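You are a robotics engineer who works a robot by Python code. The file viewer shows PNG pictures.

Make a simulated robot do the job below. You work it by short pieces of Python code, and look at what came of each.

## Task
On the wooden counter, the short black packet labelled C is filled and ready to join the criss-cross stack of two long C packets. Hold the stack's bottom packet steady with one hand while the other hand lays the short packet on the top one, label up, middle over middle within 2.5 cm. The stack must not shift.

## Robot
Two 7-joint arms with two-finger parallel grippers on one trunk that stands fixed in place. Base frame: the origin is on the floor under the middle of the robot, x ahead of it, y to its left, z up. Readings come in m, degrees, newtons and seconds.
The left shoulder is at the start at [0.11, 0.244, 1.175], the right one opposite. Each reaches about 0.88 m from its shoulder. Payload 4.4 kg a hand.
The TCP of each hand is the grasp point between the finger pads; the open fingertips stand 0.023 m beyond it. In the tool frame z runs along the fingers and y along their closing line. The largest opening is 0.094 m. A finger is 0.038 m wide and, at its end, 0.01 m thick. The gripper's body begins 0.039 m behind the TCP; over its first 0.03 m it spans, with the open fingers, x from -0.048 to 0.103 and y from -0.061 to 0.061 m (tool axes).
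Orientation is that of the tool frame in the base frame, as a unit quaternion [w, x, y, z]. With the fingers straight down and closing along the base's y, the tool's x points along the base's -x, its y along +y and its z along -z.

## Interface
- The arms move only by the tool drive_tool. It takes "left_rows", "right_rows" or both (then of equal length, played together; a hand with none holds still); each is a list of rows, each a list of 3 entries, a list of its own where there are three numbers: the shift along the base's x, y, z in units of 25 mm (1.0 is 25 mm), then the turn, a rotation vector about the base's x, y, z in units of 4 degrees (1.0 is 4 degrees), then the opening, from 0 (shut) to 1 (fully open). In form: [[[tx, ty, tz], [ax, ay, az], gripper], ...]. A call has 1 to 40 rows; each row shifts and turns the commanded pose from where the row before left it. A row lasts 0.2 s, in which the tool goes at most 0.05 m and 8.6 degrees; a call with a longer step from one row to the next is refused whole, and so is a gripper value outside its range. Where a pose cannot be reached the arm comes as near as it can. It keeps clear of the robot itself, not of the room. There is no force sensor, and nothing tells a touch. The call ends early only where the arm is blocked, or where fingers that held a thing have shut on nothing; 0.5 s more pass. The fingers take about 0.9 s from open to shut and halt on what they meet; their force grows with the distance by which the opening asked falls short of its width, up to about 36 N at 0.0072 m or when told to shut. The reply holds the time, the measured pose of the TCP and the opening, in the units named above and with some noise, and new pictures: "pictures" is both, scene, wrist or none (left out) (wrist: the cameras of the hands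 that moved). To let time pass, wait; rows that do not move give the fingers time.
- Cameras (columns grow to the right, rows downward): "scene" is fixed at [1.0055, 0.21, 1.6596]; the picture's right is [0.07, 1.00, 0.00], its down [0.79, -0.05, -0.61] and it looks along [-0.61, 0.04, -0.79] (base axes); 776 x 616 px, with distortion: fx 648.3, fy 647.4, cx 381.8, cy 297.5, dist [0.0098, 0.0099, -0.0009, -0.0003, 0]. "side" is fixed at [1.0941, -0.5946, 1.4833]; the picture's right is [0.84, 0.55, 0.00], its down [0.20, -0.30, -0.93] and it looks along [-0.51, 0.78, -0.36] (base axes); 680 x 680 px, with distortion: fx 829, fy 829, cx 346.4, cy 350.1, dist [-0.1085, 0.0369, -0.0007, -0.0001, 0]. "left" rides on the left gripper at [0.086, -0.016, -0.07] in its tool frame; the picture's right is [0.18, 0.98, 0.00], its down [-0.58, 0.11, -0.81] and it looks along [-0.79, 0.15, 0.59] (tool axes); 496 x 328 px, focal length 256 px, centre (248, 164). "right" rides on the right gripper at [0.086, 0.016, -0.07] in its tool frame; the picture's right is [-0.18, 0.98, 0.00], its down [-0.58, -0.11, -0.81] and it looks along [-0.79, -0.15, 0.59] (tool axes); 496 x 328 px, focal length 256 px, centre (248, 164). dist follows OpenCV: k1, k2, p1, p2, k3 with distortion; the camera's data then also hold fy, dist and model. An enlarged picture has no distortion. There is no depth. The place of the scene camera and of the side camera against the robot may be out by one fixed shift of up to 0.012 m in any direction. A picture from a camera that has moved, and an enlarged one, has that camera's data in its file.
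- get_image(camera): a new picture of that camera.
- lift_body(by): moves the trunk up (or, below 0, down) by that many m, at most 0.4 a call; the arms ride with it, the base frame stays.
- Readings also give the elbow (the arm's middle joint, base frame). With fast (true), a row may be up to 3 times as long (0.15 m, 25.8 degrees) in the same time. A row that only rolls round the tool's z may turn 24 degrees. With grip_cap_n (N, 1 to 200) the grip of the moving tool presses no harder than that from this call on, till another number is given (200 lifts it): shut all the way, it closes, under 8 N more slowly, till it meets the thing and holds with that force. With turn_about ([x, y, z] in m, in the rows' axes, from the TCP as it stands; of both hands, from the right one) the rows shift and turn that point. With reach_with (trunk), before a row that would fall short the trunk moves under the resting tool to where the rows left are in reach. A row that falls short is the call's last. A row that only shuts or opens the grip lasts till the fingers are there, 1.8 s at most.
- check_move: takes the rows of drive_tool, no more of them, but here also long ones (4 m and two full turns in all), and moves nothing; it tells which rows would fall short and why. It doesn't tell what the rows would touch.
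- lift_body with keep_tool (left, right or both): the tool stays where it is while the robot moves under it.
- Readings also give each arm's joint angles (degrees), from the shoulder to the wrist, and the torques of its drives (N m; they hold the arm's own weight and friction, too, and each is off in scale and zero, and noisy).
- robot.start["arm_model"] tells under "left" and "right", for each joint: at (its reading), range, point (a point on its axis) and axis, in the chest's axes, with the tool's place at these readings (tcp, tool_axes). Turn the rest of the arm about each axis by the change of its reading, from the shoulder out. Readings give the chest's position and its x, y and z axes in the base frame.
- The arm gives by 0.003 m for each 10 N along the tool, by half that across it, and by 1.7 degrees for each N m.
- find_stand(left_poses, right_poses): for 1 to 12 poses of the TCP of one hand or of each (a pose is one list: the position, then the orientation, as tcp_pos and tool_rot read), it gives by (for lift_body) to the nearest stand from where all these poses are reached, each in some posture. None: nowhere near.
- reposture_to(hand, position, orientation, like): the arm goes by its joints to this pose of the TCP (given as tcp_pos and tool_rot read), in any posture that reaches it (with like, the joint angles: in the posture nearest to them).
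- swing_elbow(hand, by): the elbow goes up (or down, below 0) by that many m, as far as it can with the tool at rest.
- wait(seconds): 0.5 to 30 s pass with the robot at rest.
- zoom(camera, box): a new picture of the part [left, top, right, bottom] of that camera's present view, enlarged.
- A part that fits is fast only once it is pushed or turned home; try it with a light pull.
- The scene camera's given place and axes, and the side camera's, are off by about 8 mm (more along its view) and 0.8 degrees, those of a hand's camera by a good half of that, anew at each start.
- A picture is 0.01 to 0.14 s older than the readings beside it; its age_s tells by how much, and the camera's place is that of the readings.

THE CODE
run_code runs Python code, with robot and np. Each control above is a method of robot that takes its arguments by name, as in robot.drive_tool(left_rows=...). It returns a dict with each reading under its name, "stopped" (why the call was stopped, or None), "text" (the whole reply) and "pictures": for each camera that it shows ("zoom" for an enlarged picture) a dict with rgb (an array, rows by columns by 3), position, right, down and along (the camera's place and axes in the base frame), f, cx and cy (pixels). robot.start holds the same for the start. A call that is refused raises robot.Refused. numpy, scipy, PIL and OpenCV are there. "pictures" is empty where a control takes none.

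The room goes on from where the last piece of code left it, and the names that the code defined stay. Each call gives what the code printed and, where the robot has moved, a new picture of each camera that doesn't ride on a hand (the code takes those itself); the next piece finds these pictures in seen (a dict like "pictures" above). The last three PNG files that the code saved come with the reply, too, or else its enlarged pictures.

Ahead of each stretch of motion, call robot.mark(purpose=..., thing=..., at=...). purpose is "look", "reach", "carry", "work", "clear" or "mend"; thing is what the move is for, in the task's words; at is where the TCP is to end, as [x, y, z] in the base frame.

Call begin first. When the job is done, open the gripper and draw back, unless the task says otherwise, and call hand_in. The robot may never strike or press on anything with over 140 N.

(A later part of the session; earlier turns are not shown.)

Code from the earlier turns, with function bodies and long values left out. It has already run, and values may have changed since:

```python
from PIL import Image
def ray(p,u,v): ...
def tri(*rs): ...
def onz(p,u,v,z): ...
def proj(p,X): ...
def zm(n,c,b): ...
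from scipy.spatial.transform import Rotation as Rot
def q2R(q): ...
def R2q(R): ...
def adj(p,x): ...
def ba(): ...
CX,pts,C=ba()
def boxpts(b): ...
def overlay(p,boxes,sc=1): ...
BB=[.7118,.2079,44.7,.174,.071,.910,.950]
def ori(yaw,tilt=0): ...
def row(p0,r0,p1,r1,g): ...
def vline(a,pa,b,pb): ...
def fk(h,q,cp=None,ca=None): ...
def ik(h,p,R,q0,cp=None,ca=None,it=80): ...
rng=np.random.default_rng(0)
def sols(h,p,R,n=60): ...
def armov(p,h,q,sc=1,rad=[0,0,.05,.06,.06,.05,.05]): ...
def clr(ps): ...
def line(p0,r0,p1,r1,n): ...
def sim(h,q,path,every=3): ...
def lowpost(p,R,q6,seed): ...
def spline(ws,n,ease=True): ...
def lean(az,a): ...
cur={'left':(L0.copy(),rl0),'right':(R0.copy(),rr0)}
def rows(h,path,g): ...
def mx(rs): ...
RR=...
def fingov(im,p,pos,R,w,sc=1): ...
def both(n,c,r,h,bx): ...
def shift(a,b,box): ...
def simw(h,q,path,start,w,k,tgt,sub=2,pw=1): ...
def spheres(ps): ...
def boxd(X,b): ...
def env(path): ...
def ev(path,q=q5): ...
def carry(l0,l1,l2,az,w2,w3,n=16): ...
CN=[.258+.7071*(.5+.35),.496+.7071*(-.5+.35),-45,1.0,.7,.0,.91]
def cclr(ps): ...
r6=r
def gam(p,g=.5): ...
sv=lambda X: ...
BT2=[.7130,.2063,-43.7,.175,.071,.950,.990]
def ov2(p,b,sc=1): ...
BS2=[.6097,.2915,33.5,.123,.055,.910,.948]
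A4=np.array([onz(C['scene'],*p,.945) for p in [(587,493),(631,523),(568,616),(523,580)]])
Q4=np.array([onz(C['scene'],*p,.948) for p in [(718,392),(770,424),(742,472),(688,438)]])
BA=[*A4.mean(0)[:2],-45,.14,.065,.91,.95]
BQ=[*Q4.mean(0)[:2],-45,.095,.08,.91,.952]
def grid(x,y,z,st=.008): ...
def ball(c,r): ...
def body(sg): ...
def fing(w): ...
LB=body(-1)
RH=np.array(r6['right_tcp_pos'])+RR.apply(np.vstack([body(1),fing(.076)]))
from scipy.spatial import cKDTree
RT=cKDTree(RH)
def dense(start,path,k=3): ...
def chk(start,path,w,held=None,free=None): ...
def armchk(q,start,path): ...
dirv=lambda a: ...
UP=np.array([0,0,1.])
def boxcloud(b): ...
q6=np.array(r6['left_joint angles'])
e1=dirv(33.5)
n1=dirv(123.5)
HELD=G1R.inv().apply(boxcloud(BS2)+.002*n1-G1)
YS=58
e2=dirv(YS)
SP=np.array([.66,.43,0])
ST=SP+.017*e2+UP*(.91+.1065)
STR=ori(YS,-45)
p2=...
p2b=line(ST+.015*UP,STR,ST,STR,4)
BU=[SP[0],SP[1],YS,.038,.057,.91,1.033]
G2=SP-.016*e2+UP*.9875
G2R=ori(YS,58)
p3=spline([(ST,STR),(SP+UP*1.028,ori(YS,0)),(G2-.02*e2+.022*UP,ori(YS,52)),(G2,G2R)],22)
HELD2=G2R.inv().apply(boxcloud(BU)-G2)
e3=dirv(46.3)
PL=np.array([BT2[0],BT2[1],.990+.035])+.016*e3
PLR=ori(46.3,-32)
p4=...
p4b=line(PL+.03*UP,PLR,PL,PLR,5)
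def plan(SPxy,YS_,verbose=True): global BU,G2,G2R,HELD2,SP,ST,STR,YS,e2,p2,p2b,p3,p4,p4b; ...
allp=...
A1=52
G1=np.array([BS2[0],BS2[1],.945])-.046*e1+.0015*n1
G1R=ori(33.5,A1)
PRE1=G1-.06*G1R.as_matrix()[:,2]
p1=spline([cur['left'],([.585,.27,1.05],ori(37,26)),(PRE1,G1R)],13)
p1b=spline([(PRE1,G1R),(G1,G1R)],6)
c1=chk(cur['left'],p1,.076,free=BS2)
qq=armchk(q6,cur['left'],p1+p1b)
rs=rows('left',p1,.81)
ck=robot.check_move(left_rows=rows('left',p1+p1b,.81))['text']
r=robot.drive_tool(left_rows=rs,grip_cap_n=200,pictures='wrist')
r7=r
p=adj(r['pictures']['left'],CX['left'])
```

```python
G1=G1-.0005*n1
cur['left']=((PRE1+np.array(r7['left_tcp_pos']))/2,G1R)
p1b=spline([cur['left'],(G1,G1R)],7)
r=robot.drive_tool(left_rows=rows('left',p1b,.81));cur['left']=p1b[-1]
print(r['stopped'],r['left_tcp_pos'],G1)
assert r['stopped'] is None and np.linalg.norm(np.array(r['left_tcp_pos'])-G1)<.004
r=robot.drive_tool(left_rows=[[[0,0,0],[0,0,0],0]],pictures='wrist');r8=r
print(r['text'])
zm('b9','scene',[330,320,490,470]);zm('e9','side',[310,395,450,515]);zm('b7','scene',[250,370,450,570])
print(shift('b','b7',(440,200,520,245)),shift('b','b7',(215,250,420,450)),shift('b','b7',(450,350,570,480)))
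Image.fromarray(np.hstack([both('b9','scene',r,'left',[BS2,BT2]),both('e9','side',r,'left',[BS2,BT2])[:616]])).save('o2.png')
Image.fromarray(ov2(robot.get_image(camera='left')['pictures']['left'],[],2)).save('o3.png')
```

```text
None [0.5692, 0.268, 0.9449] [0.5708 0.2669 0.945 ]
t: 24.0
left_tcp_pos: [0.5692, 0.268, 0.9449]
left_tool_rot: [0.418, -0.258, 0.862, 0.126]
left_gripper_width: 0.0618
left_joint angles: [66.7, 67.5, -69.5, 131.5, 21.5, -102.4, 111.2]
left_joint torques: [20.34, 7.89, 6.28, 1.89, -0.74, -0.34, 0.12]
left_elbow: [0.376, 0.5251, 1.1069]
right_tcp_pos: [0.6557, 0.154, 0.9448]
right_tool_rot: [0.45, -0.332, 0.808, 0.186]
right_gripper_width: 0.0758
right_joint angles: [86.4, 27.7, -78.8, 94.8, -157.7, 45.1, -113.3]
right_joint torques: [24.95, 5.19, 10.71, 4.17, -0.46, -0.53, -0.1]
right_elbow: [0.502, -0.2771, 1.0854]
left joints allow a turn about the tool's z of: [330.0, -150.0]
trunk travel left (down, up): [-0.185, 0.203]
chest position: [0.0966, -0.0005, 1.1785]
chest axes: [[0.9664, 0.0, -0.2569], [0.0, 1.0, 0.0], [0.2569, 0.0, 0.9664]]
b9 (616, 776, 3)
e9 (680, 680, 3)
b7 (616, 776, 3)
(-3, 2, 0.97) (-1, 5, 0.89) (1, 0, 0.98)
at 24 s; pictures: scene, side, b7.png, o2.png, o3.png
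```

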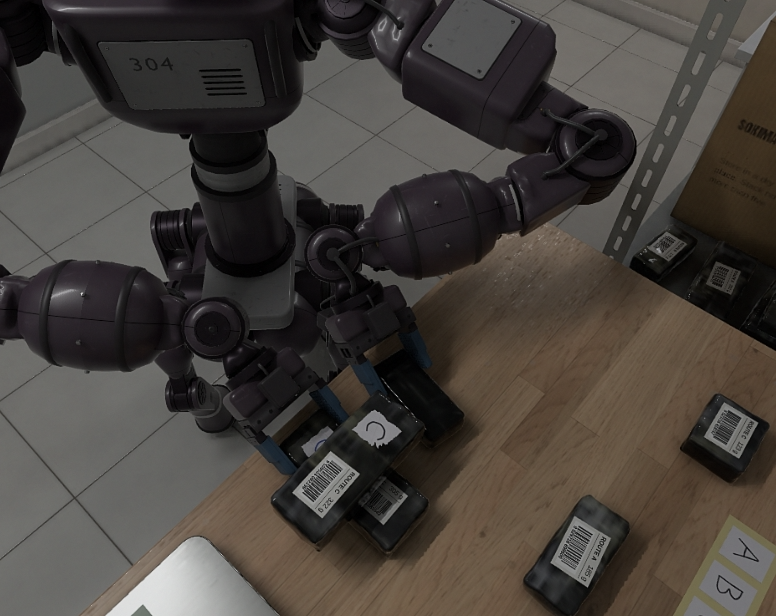

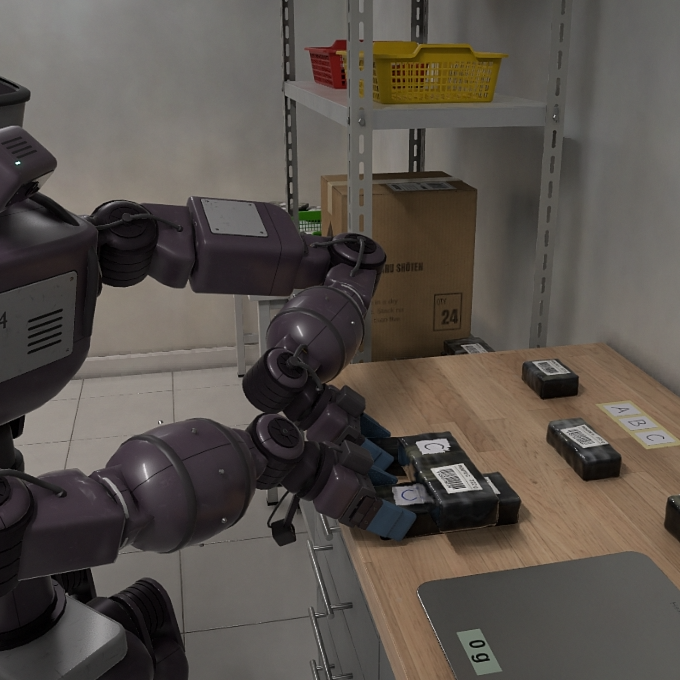

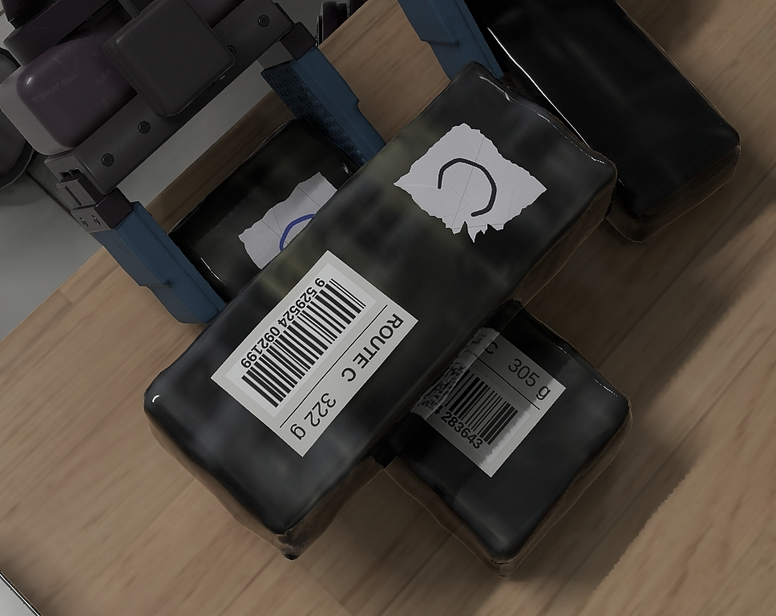

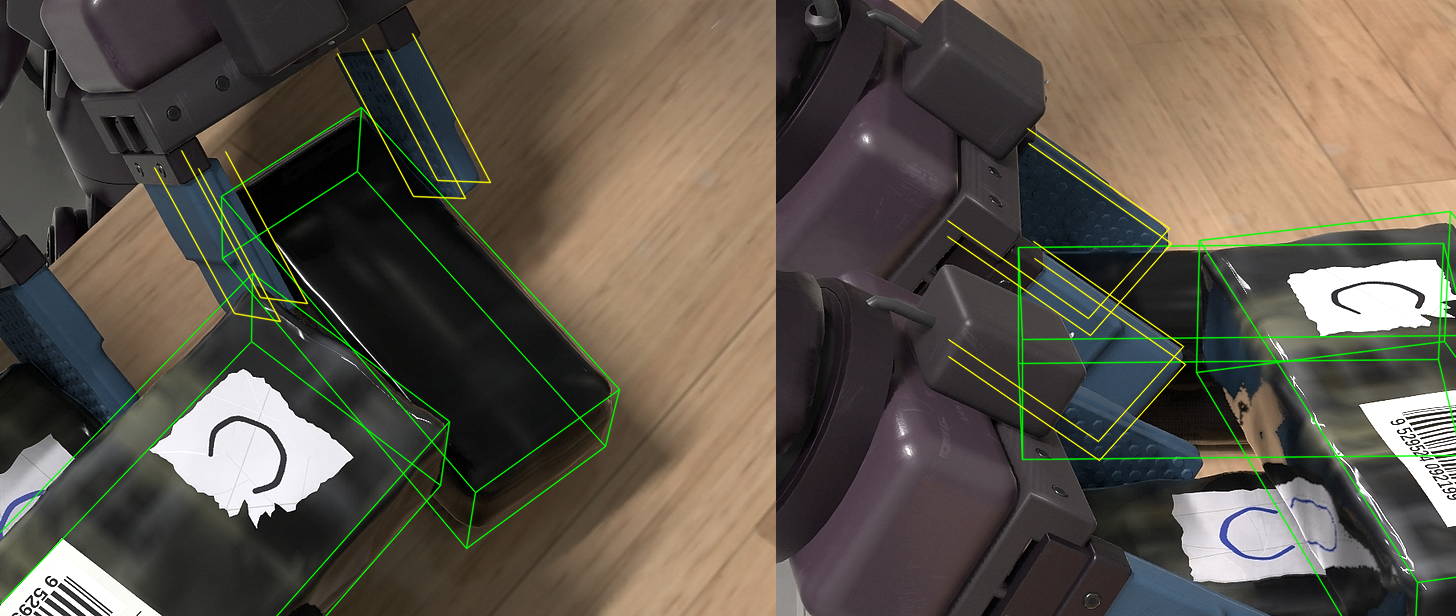

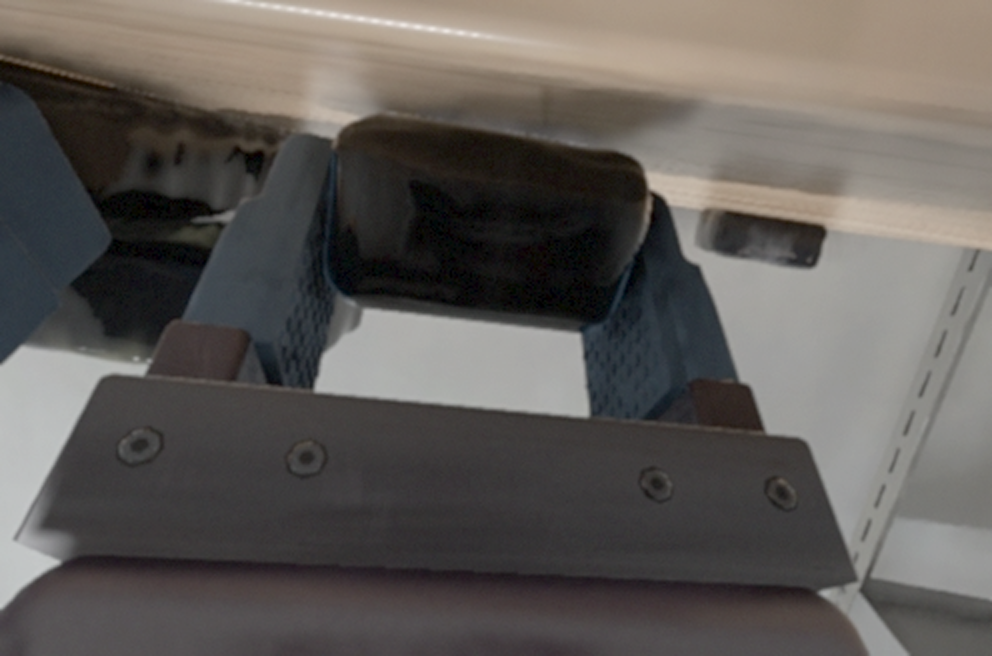

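```python
G1m=np.array(r8['left_tcp_pos']);cur['left']=(G1m,G1R);q8=np.array(r8['left_joint angles'])
c0=np.array([BS2[0],BS2[1],.929]);al=(c0-G1m)@e1;print('centre ahead of TCP',al)
BS3=list(BS2);BS3[:2]=(G1m+al*e1)[:2];BS3[4]=.06;BS3[3]=.126
HELD=G1R.inv().apply(boxcloud(BS3)-G1m)
YS=55;e2=dirv(YS);SP=np.array([.682,.415,0]);ST=SP+.016*e2+UP*(.91+al+.062);STR=ori(YS,A1-90)
p2=spline([(G1m,G1R),(G1m+.017*n1+.003*e1+.014*UP,G1R),(G1m+.032*n1+.05*e1+.052*UP,ori(38,42)),(G1m+.05*n1+.115*e1+.085*UP,ori(46,18)),(ST-.018*e2+.027*UP,ori(YS-2,-17)),(ST+.016*UP,STR)],26)
c=chk((G1m,G1R),p2,.062,held=HELD);c2=chk(p2[3],p2[4:],.062,held=HELD);print(c,c2);qq=armchk(q8,(G1m,G1R),p2)
rs=rows('left',p2,0);ck=robot.check_move(left_rows=rows('left',p2+[(ST,STR)],0))['text'];print(mx(rs),ck)
mc=min(clr(ps) for _,ps in simw('left',q8,p2,(G1m,G1R),[1]*7,.05,'n',pw=3))
assert 'every row' in ck and min(c2.values())>.01 and mc>.025
robot.mark(purpose='mend',thing='short black packet labelled C (first quarter turn, stand on end)',at=ST.tolist())
r=robot.drive_tool(left_rows=rs,pictures='wrist');cur['left']=p2[-1];r9=r
print(r['text'],p2[-1][0],R2q(STR))
BU=[SP[0],SP[1],YS,.038,.056,.91+.016,1.034+.016]
zm('b10','scene',[440,370,600,510]);zm('e10','side',[445,335,575,465])
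Image.fromarray(np.hstack([both('b10','scene',r,'left',[BU]),both('e10','side',r,'left',[BU])[:616]])).save('o2.png')
Image.fromarray(ov2(robot.get_image(camera='left')['pictures']['left'],[],2)).save('o3.png')
```

```text
centre ahead of TCP 0.046742894948553645
{'top': 0.014, 'bot': 0.063, 'cnt': 0.007, 'A': 0.078, 'Q': 0.137, 'rh': 0.046, 'pk-top': 0.01, 'pk-cnt': 0.001, 'pk-rh': 0.062, 'pk-A': 0.032} {'top': 0.032, 'bot': 0.084, 'cnt': 0.03, 'A': 0.078, 'Q': 0.137, 'rh': 0.068, 'pk-top': 0.032, 'pk-cnt': 0.015, 'pk-rh': 0.083, 'pk-A': 0.032}
   k 0 post 0.032 counter 0.083 [  75.   66.  -48.   56.  115. -111.   68.] [0.4016 0.5083 1.1472]
   k 0.05 post 0.032 counter 0.082 [  77.   67.  -53.   56.  118. -109.   67.] [0.4013 0.5099 1.1579]
   k 0.03 post 0.032 counter 0.082 [  77.   67.  -52.   56.  117. -110.   67.] [0.4014 0.5094 1.1542]
(np.float64(0.01449403848564175), np.float64(5.671674086617409)) every row is in reach
t: 29.7
left_tcp_pos: [0.6943, 0.4262, 1.0367]
left_tool_rot: [-0.289, -0.435, 0.84, -0.149]
left_gripper_width: 0.0618
left_joint angles: [75.4, 65.4, -47.7, 55.7, 114.6, -111.2, 67.4]
left_joint torques: [29.06, 11.4, 6.68, 1.38, 0.75, -0.45, 0.09]
left_elbow: [0.4049, 0.5049, 1.1475]
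right_tcp_pos: [0.6557, 0.154, 0.9448]
right_tool_rot: [0.45, -0.332, 0.808, 0.186]
right_gripper_width: 0.0758
right_joint angles: [86.4, 27.7, -78.8, 94.8, -157.8, 45.1, -113.2]
right_joint torques: [25.48, 5.65, 10.49, 3.12, -0.43, -0.28, -0.09]
right_elbow: [0.502, -0.2771, 1.0854]
left joints allow a turn about the tool's z of: [240.0, -110.0]
trunk travel left (down, up): [-0.185, 0.203]
chest position: [0.0965, -0.0005, 1.1786]
chest axes: [[0.9665, 0.0, -0.2565], [0.0, 1.0, 0.0], [0.2565, 0.0, 0.9665]] [0.6912 0.4281 1.0347] [-0.28878247994133854, -0.43659189107094915, 0.8386852195278355, -0.15033064383408143]
b10 (616, 776, 3)
e10 (680, 680, 3)
at 30 s; pictures: scene, side, e10.png, o2.png, o3.png
```

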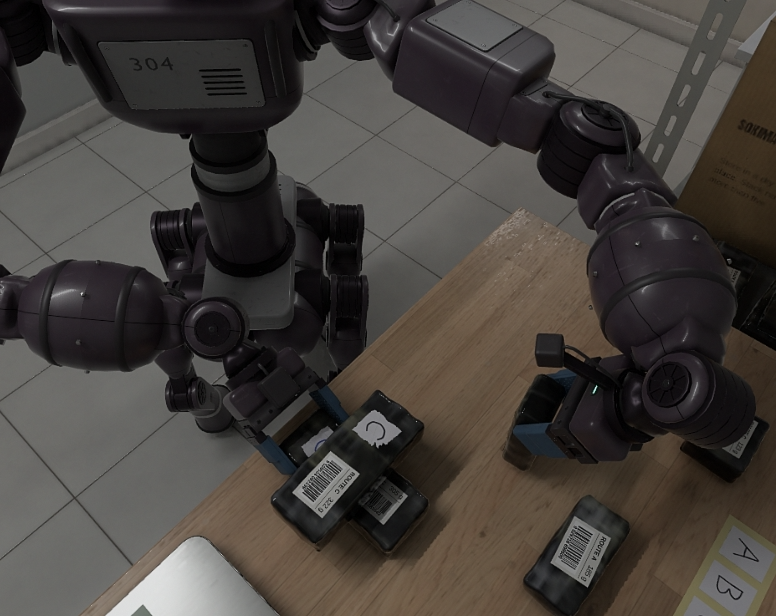

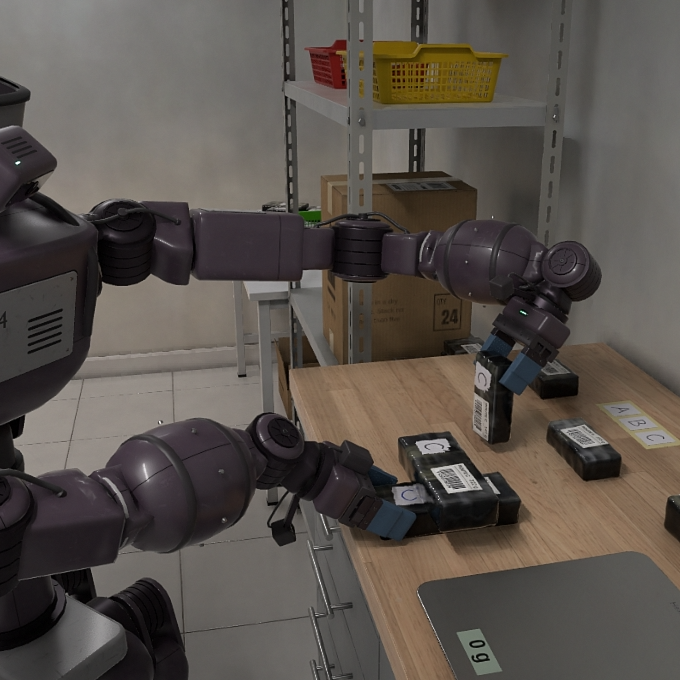

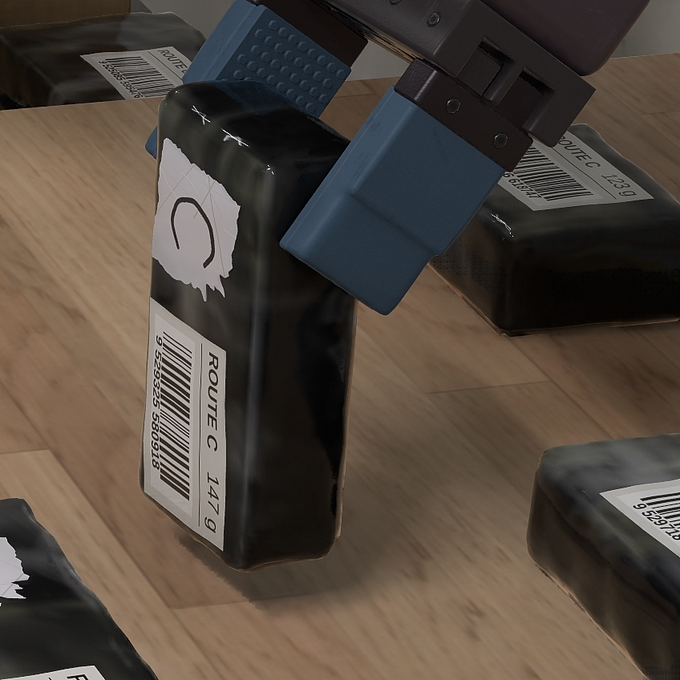

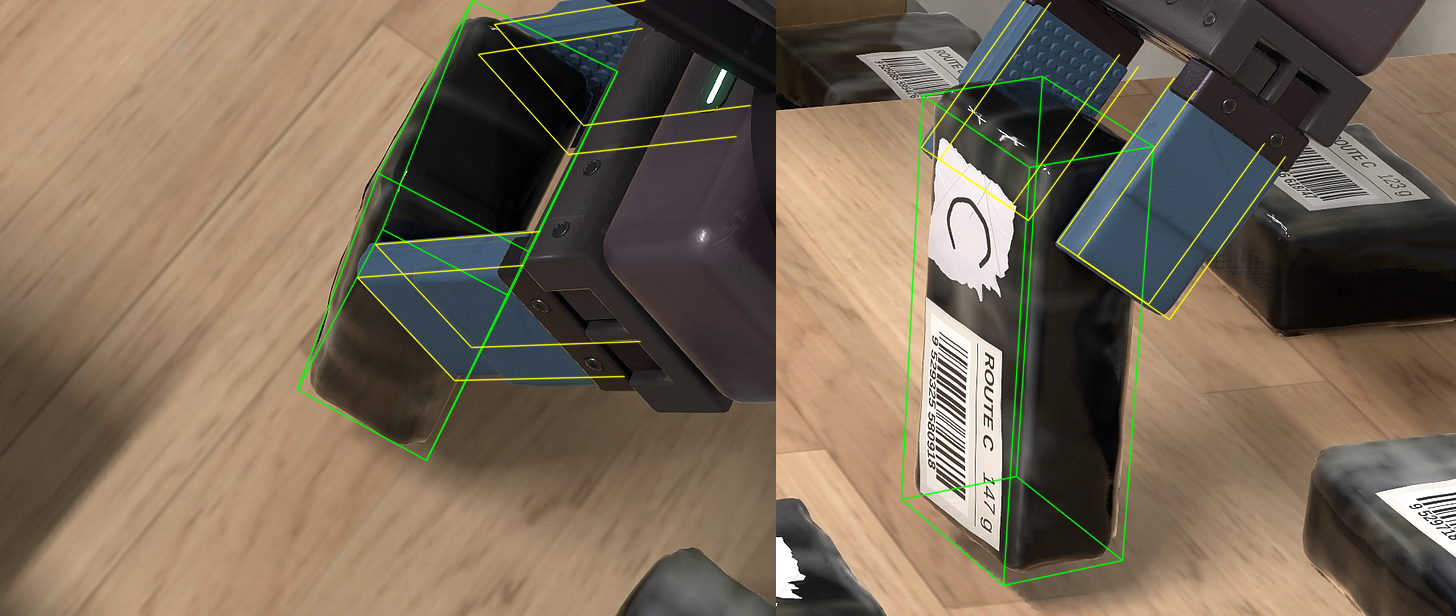

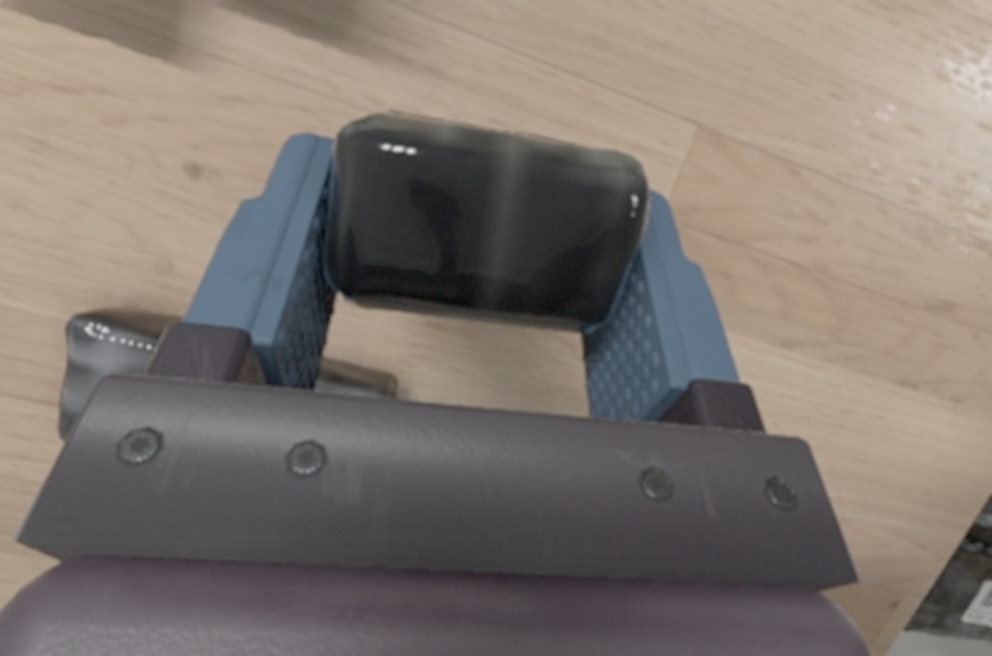

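```python
cur['left']=(np.array(r9['left_tcp_pos']),STR);ST=cur['left'][0]-.0185*UP
pp=spline([cur['left'],(ST,STR)],5)
r=robot.drive_tool(left_rows=rows('left',pp,0));cur['left']=pp[-1]
print(r['stopped'],r['left_tcp_pos'],ST,r['left_joint torques'],r['left_gripper_width'])
zm('e11','side',[445,345,575,475])
assert r['stopped'] is None
r=robot.drive_tool(left_rows=[[[0,0,0],[0,0,0],1]]);r10=r
print(r['stopped'],r['left_tcp_pos'],r['left_joint torques'],r['left_gripper_width'])
SP=ST-.0165*e2;SP[2]=0;BU=[SP[0],SP[1],YS,.038,.056,.91,1.034]
zm('b10','scene',[440,370,600,510]);zm('e10','side',[445,345,575,475])
Image.fromarray(np.hstack([both('b10','scene',r,'left',[BU]),both('e10','side',r,'left',[BU])[:616]])).save('o2.png')
Image.fromarray(ov2(robot.get_image(camera='left')['pictures']['left'],[],2)).save('o3.png')
print(shift('e11','e10',(150,330,220,550)))
```

```text
None [0.6928, 0.4277, 1.0211] [0.6943 0.4262 1.0182] [22.67, 9.09, 4.14, 1.15, -0.03, 0.15, 0.16] 0.0618
e11 (680, 680, 3)
None [0.6922, 0.4263, 1.0183] [26.75, 11.63, 6.27, 1.04, 0.52, -0.33, 0.05] 0.0936
b10 (616, 776, 3)
e10 (680, 680, 3)
(0, 0, 0.94)
at 32 s; pictures: scene, side, e10.png, o2.png, o3.png
```

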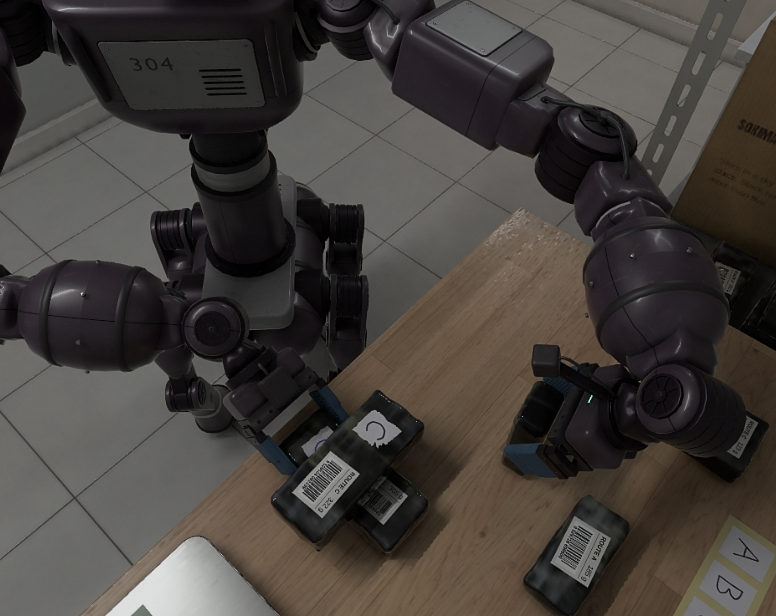

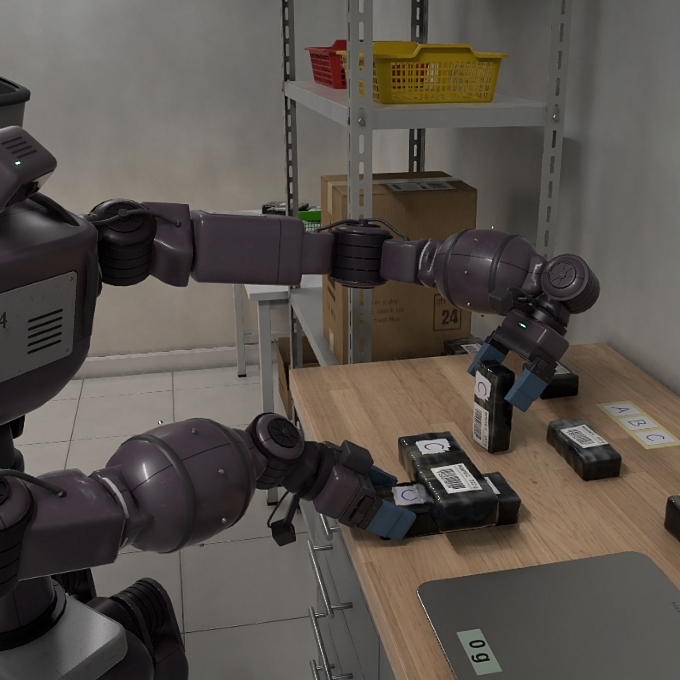

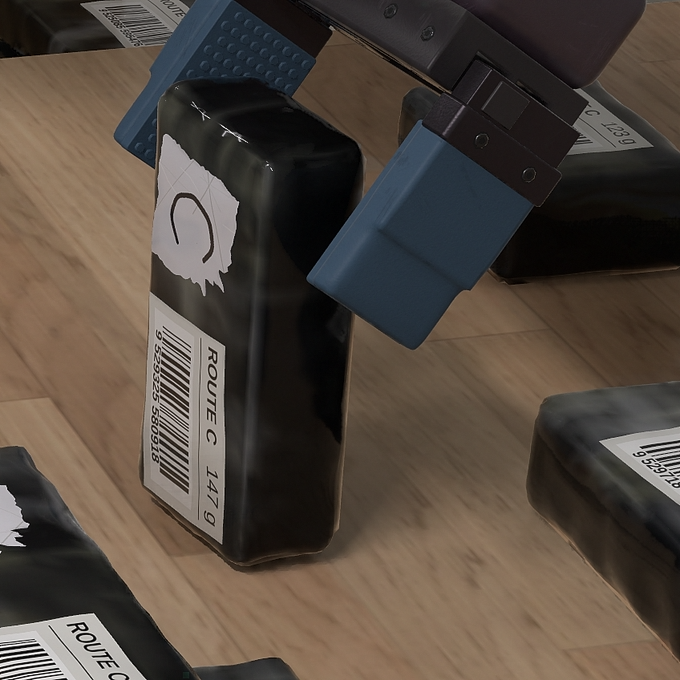

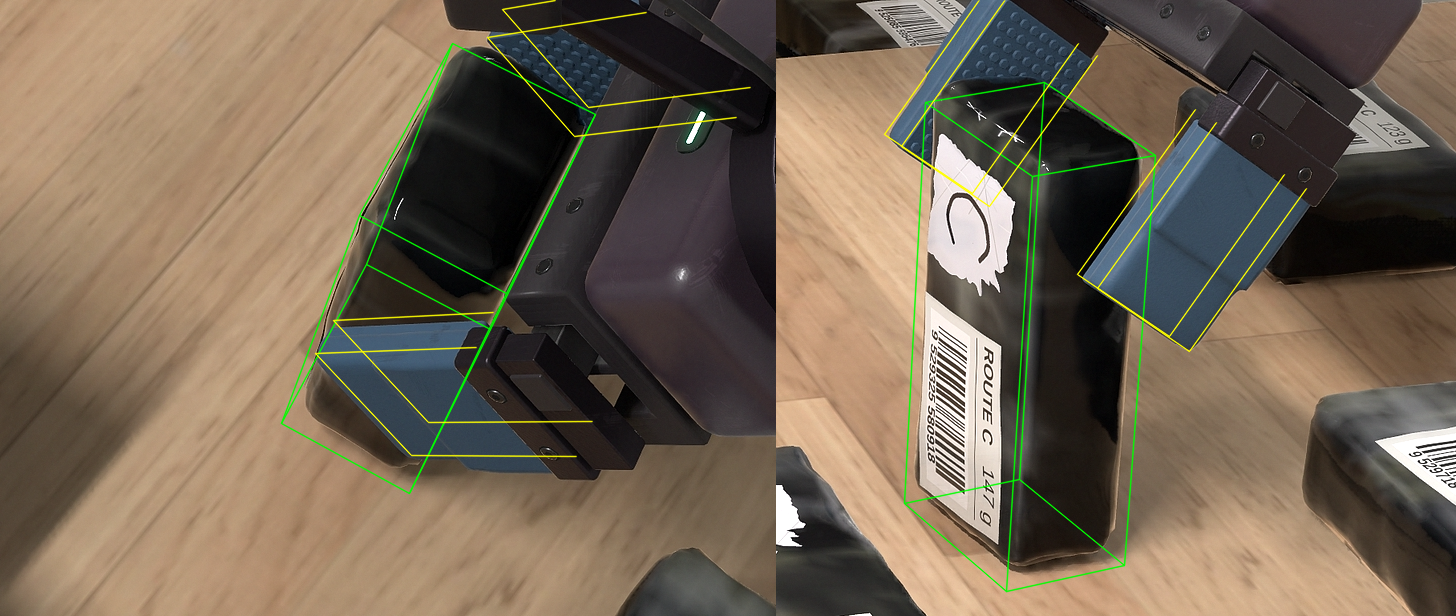

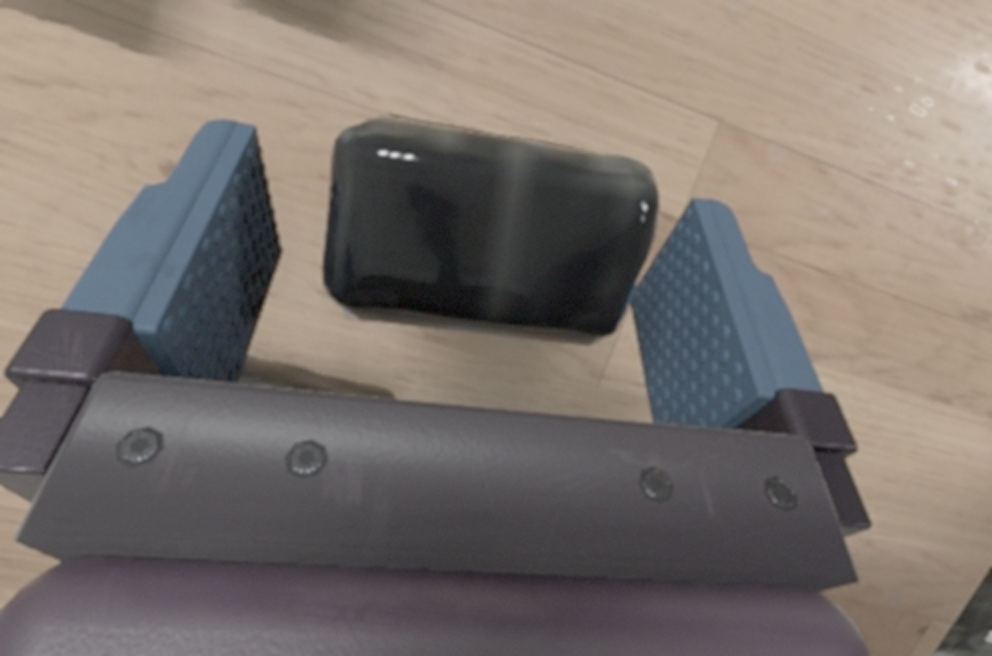

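```python
SP=np.array([.6928,.4277,0])-.016*e2;BU=[SP[0],SP[1],YS,.040,.062,.91,1.039]
STm=np.array(r10['left_tcp_pos']);cur['left']=(STm,STR);q10=np.array(r10['left_joint angles'])
B2=60
G2=SP-.016*e2+UP*.9915;G2R=ori(YS,B2)
p3=spline([(STm,STR),(SP+UP*1.032,ori(YS,2)),(G2-.016*e2+.022*UP,ori(YS,50)),(G2,G2R)],22)
c=chk((STm,STR),p3,.0936,free=BU);print(c);qq=armchk(q10,(STm,STR),p3)
rs=rows('left',p3,1);ck=robot.check_move(left_rows=rs)['text'];print(mx(rs),ck)
assert 'every row' in ck and min(c.values())>.009
robot.mark(purpose='mend',thing='short black packet labelled C (regrip from the label side)',at=G2.tolist())
r=robot.drive_tool(left_rows=rs);cur['left']=p3[-1];r11=r
print(r['stopped'],r['left_tcp_pos'],G2,r['left_tool_rot'],R2q(G2R),r['left_joint angles'],r['left_elbow'])
zm('b12','scene',[420,350,580,490]);zm('e12','side',[415,345,545,475])
Image.fromarray(np.hstack([both('b12','scene',r,'left',[BU]),both('e12','side',r,'left',[BU])[:616]])).save('o2.png')
Image.fromarray(ov2(robot.get_image(camera='left')['pictures']['left'],[],2)).save('o3.png')
```

```text
{'top': 0.017, 'bot': 0.07, 'cnt': 0.018, 'A': 0.066, 'Q': 0.13, 'rh': 0.065, 'body-pk': 0.012, 'fing-pk': 0.015}
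   k 0 post 0.053 counter 0.112 [ 74.  73. -70. 109.  26. -99. 111.] [0.3695 0.5373 1.1573]
   k 0.05 post 0.053 counter 0.112 [ 77.  74. -73. 109.  27. -98. 113.] [0.3719 0.5361 1.1667]
   k 0.03 post 0.053 counter 0.112 [ 76.  74. -73. 109.  27. -98. 112.] [0.3714 0.5364 1.1647]
(np.float64(0.007657811391010121), np.float64(6.435990191610571)) every row is in reach
None [0.6748, 0.4031, 0.9902] [0.6744 0.4015 0.9915] [0.443, -0.4, 0.768, 0.232] [0.4435054165891108, -0.39988602922377486, 0.7681739149643408, 0.23087430661751693] [74.0, 73.3, -70.2, 109.1, 26.3, -98.4, 111.1] [0.3686, 0.5376, 1.1582]
b12 (616, 776, 3)
e12 (680, 680, 3)
at 37 s; pictures: scene, side, e12.png, o2.png, o3.png
```

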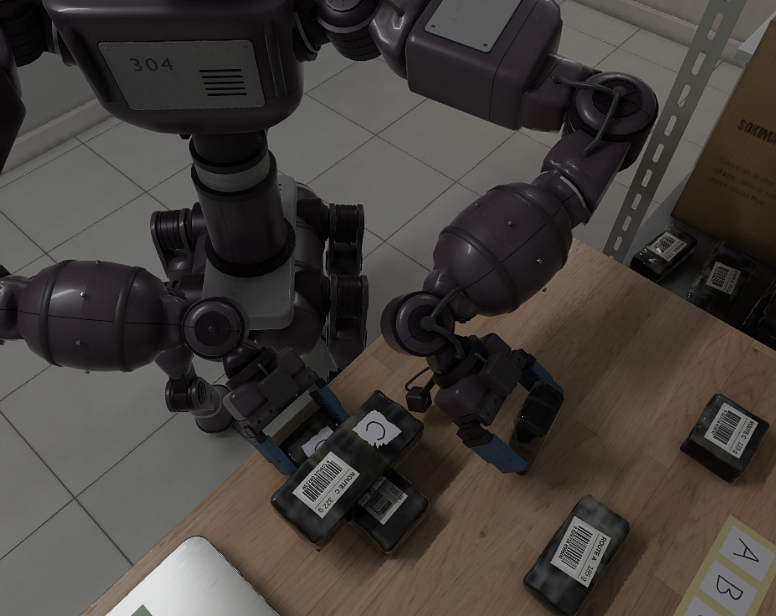

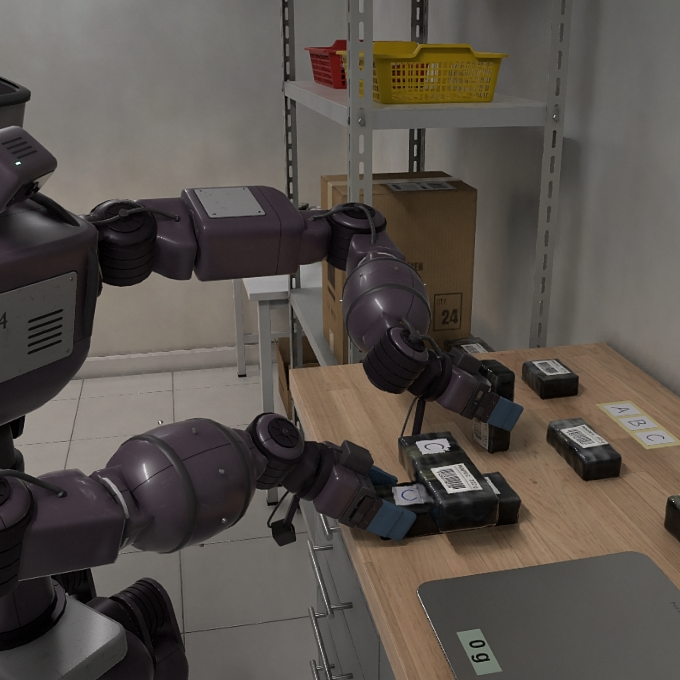

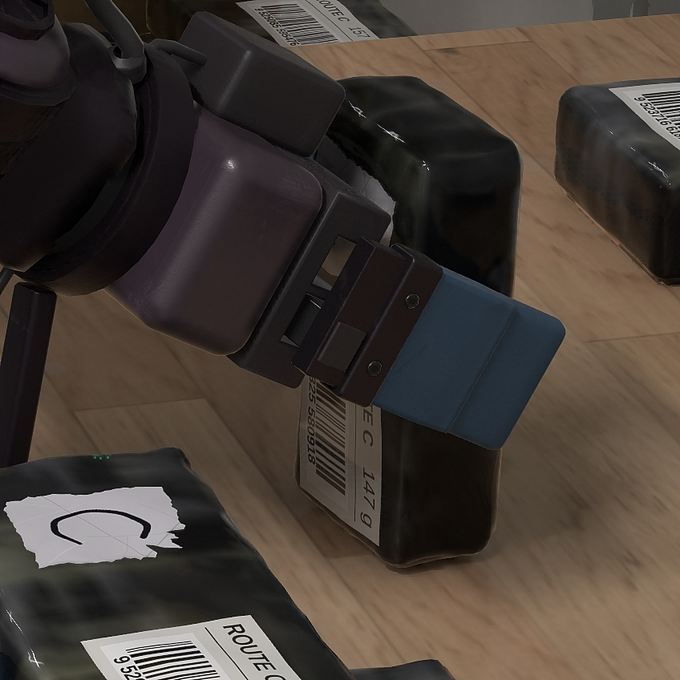

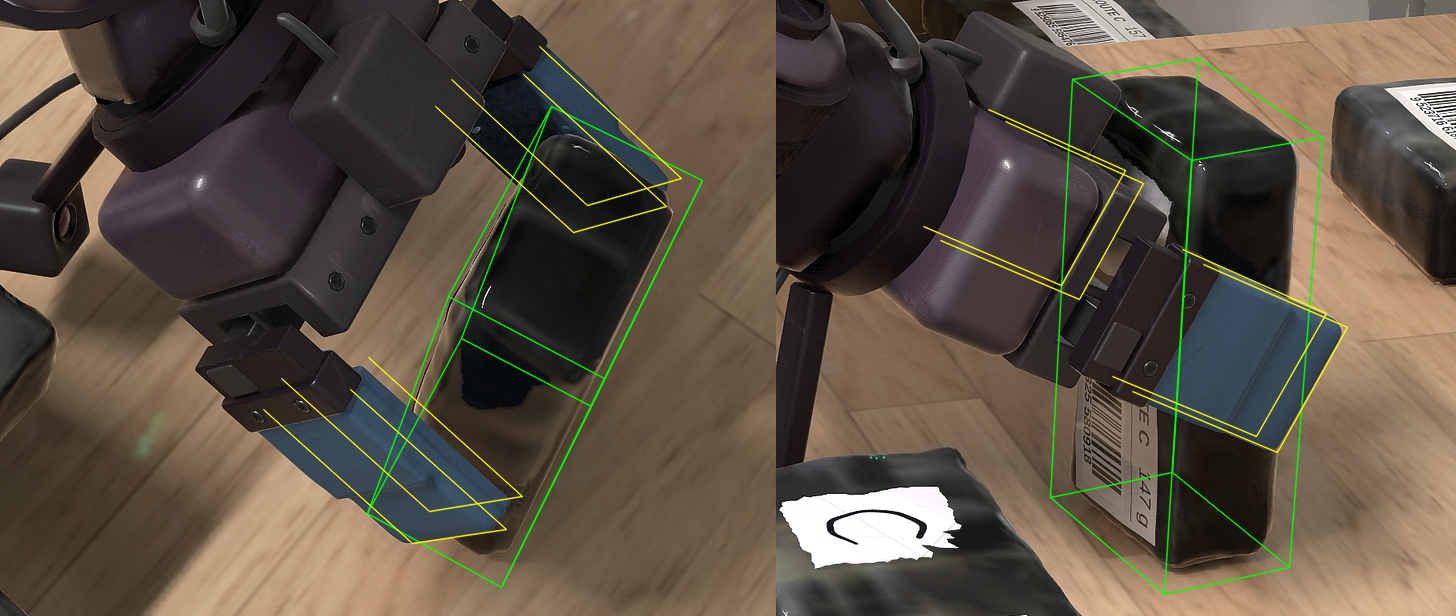

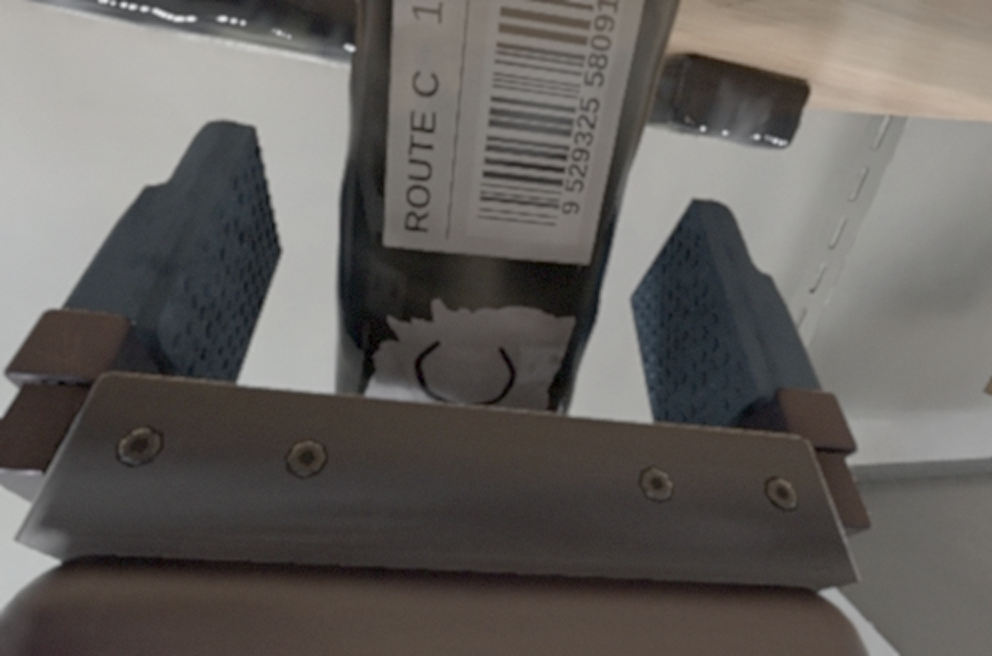

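```python
r=robot.drive_tool(left_rows=[[[0,0,0],[0,0,0],0]]);r12=r
print(r['stopped'],r['left_tcp_pos'],r['left_gripper_width'],r['right_gripper_width'])
zm('e13','side',[415,345,545,475]);sh=shift('e12','e13',(300,420,390,550));print('label shift px',sh)
WA=robot.get_image(camera='left')['pictures']['left']
G2m=np.array(r['left_tcp_pos']);cur['left']=(G2m,G2R);q12=np.array(r['left_joint angles'])
HELD2=G2R.inv().apply(boxcloud(BU)-G2m)
off=G2m[2]-.9745;hb=(SP-G2m)@e2+.019;print('along',off,'above bottom',hb)
YP=46.3;e3=dirv(YP);PL=np.array([BT2[0],BT2[1],.990+hb])+off*e3;PLR=ori(YP,B2-90)
p4=spline([(G2m,G2R),(G2m+.035*UP+.005*e2,ori(YS,50)),([.69,.385,1.062],ori(53,8)),([.708,.325,1.062],ori(48.5,-24)),(PL+.024*UP,PLR)],28)
c=chk(p4[2],p4[3:],.062,held=HELD2);print(chk((G2m,G2R),p4[:3],.062),c);qq=armchk(q12,(G2m,G2R),p4)
rs=rows('left',p4,0);ck=robot.check_move(left_rows=rows('left',p4+[(PL,PLR)],0))['text'];print(mx(rs),ck)
mc=min(clr(ps) for _,ps in simw('left',q12,p4,(G2m,G2R),[1]*7,.05,'n',pw=3))
assert 'every row' in ck and min(c.values())>.01 and mc>.025 and .055<r['left_gripper_width']<.064 and abs(sh[0])<15
robot.mark(purpose='carry',thing='short black packet labelled C',at=PL.tolist())
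r=robot.drive_tool(left_rows=rs);cur['left']=p4[-1];r13=r
print(r['text'],p4[-1][0],R2q(PLR))
t=np.array(r['left_tcp_pos']);cc=t-off*e3;BH=[cc[0],cc[1],YP,.124,.056,t[2]-hb,t[2]-hb+.038]
zm('b14','scene',[260,380,440,550]);zm('e14','side',[365,385,535,555])
Image.fromarray(np.hstack([both('b14','scene',r,'left',[BH,BT2]),both('e14','side',r,'left',[BH,BT2])[:616]])).save('o2.png')
Image.fromarray(np.hstack([ov2(WA,[],1.5),ov2(robot.get_image(camera='left')['pictures']['left'],[],1.5)])).save('o3.png')
```

```text
None [0.6747, 0.403, 0.9901] 0.0615 0.0758
e13 (680, 680, 3)
label shift px (1, 1, 0.95)
along 0.015599999999999947 above bottom 0.03361478899189203
{'top': 0.021, 'bot': 0.071, 'cnt': 0.019, 'A': 0.072, 'Q': 0.155, 'rh': 0.073} {'top': 0.021, 'bot': 0.068, 'cnt': 0.05, 'A': 0.081, 'Q': 0.158, 'rh': 0.078, 'pk-top': 0.014, 'pk-cnt': 0.02, 'pk-rh': 0.021, 'pk-A': 0.055}
   k 0 post 0.057 counter 0.119 [  84.   51.  -51.   66.  108. -104.   83.] [0.4678 0.4214 1.1429]
   k 0.05 post 0.057 counter 0.119 [  88.   53.  -59.   66.  113. -100.   81.] [0.4675 0.4258 1.1638]
   k 0.03 post 0.057 counter 0.119 [  87.   52.  -57.   66.  112. -101.   82.] [0.4675 0.4249 1.1581]
(np.float64(0.013601826359029881), np.float64(6.733687690903139)) every row is in reach
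t: 44.0
left_tcp_pos: [0.7247, 0.2172, 1.0466]
left_tool_rot: [-0.238, -0.379, 0.888, -0.102]
left_gripper_width: 0.0615
left_joint angles: [84.6, 50.9, -51.8, 65.6, 108.2, -104.1, 82.4]
left_joint torques: [32.55, 8.19, 7.32, 1.75, 0.71, -0.14, 0.09]
left_elbow: [0.4639, 0.4195, 1.142]
right_tcp_pos: [0.6557, 0.154, 0.9448]
right_tool_rot: [0.45, -0.331, 0.808, 0.185]
right_gripper_width: 0.0758
right_joint angles: [86.5, 27.7, -78.8, 94.9, -157.7, 45.2, -113.3]
right_joint torques: [24.8, 6.56, 10.96, 3.55, -0.64, -0.37, -0.05]
right_elbow: [0.5017, -0.2793, 1.0851]
left joints allow a turn about the tool's z of: [250.0, -90.0]
trunk travel left (down, up): [-0.185, 0.203]
chest position: [0.0977, -0.0006, 1.1776]
chest axes: [[0.9661, 0.0, -0.2581], [0.0, 1.0, 0.0], [0.2581, 0.0, 0.9661]] [0.7238 0.2176 1.0476] [-0.23797861682933666, -0.3797437536310431, 0.8881482891220503, -0.10175203211620121]
b14 (616, 776, 3)
e14 (680, 680, 3)
at 44 s; pictures: scene, side, e14.png, o2.png, o3.png
```

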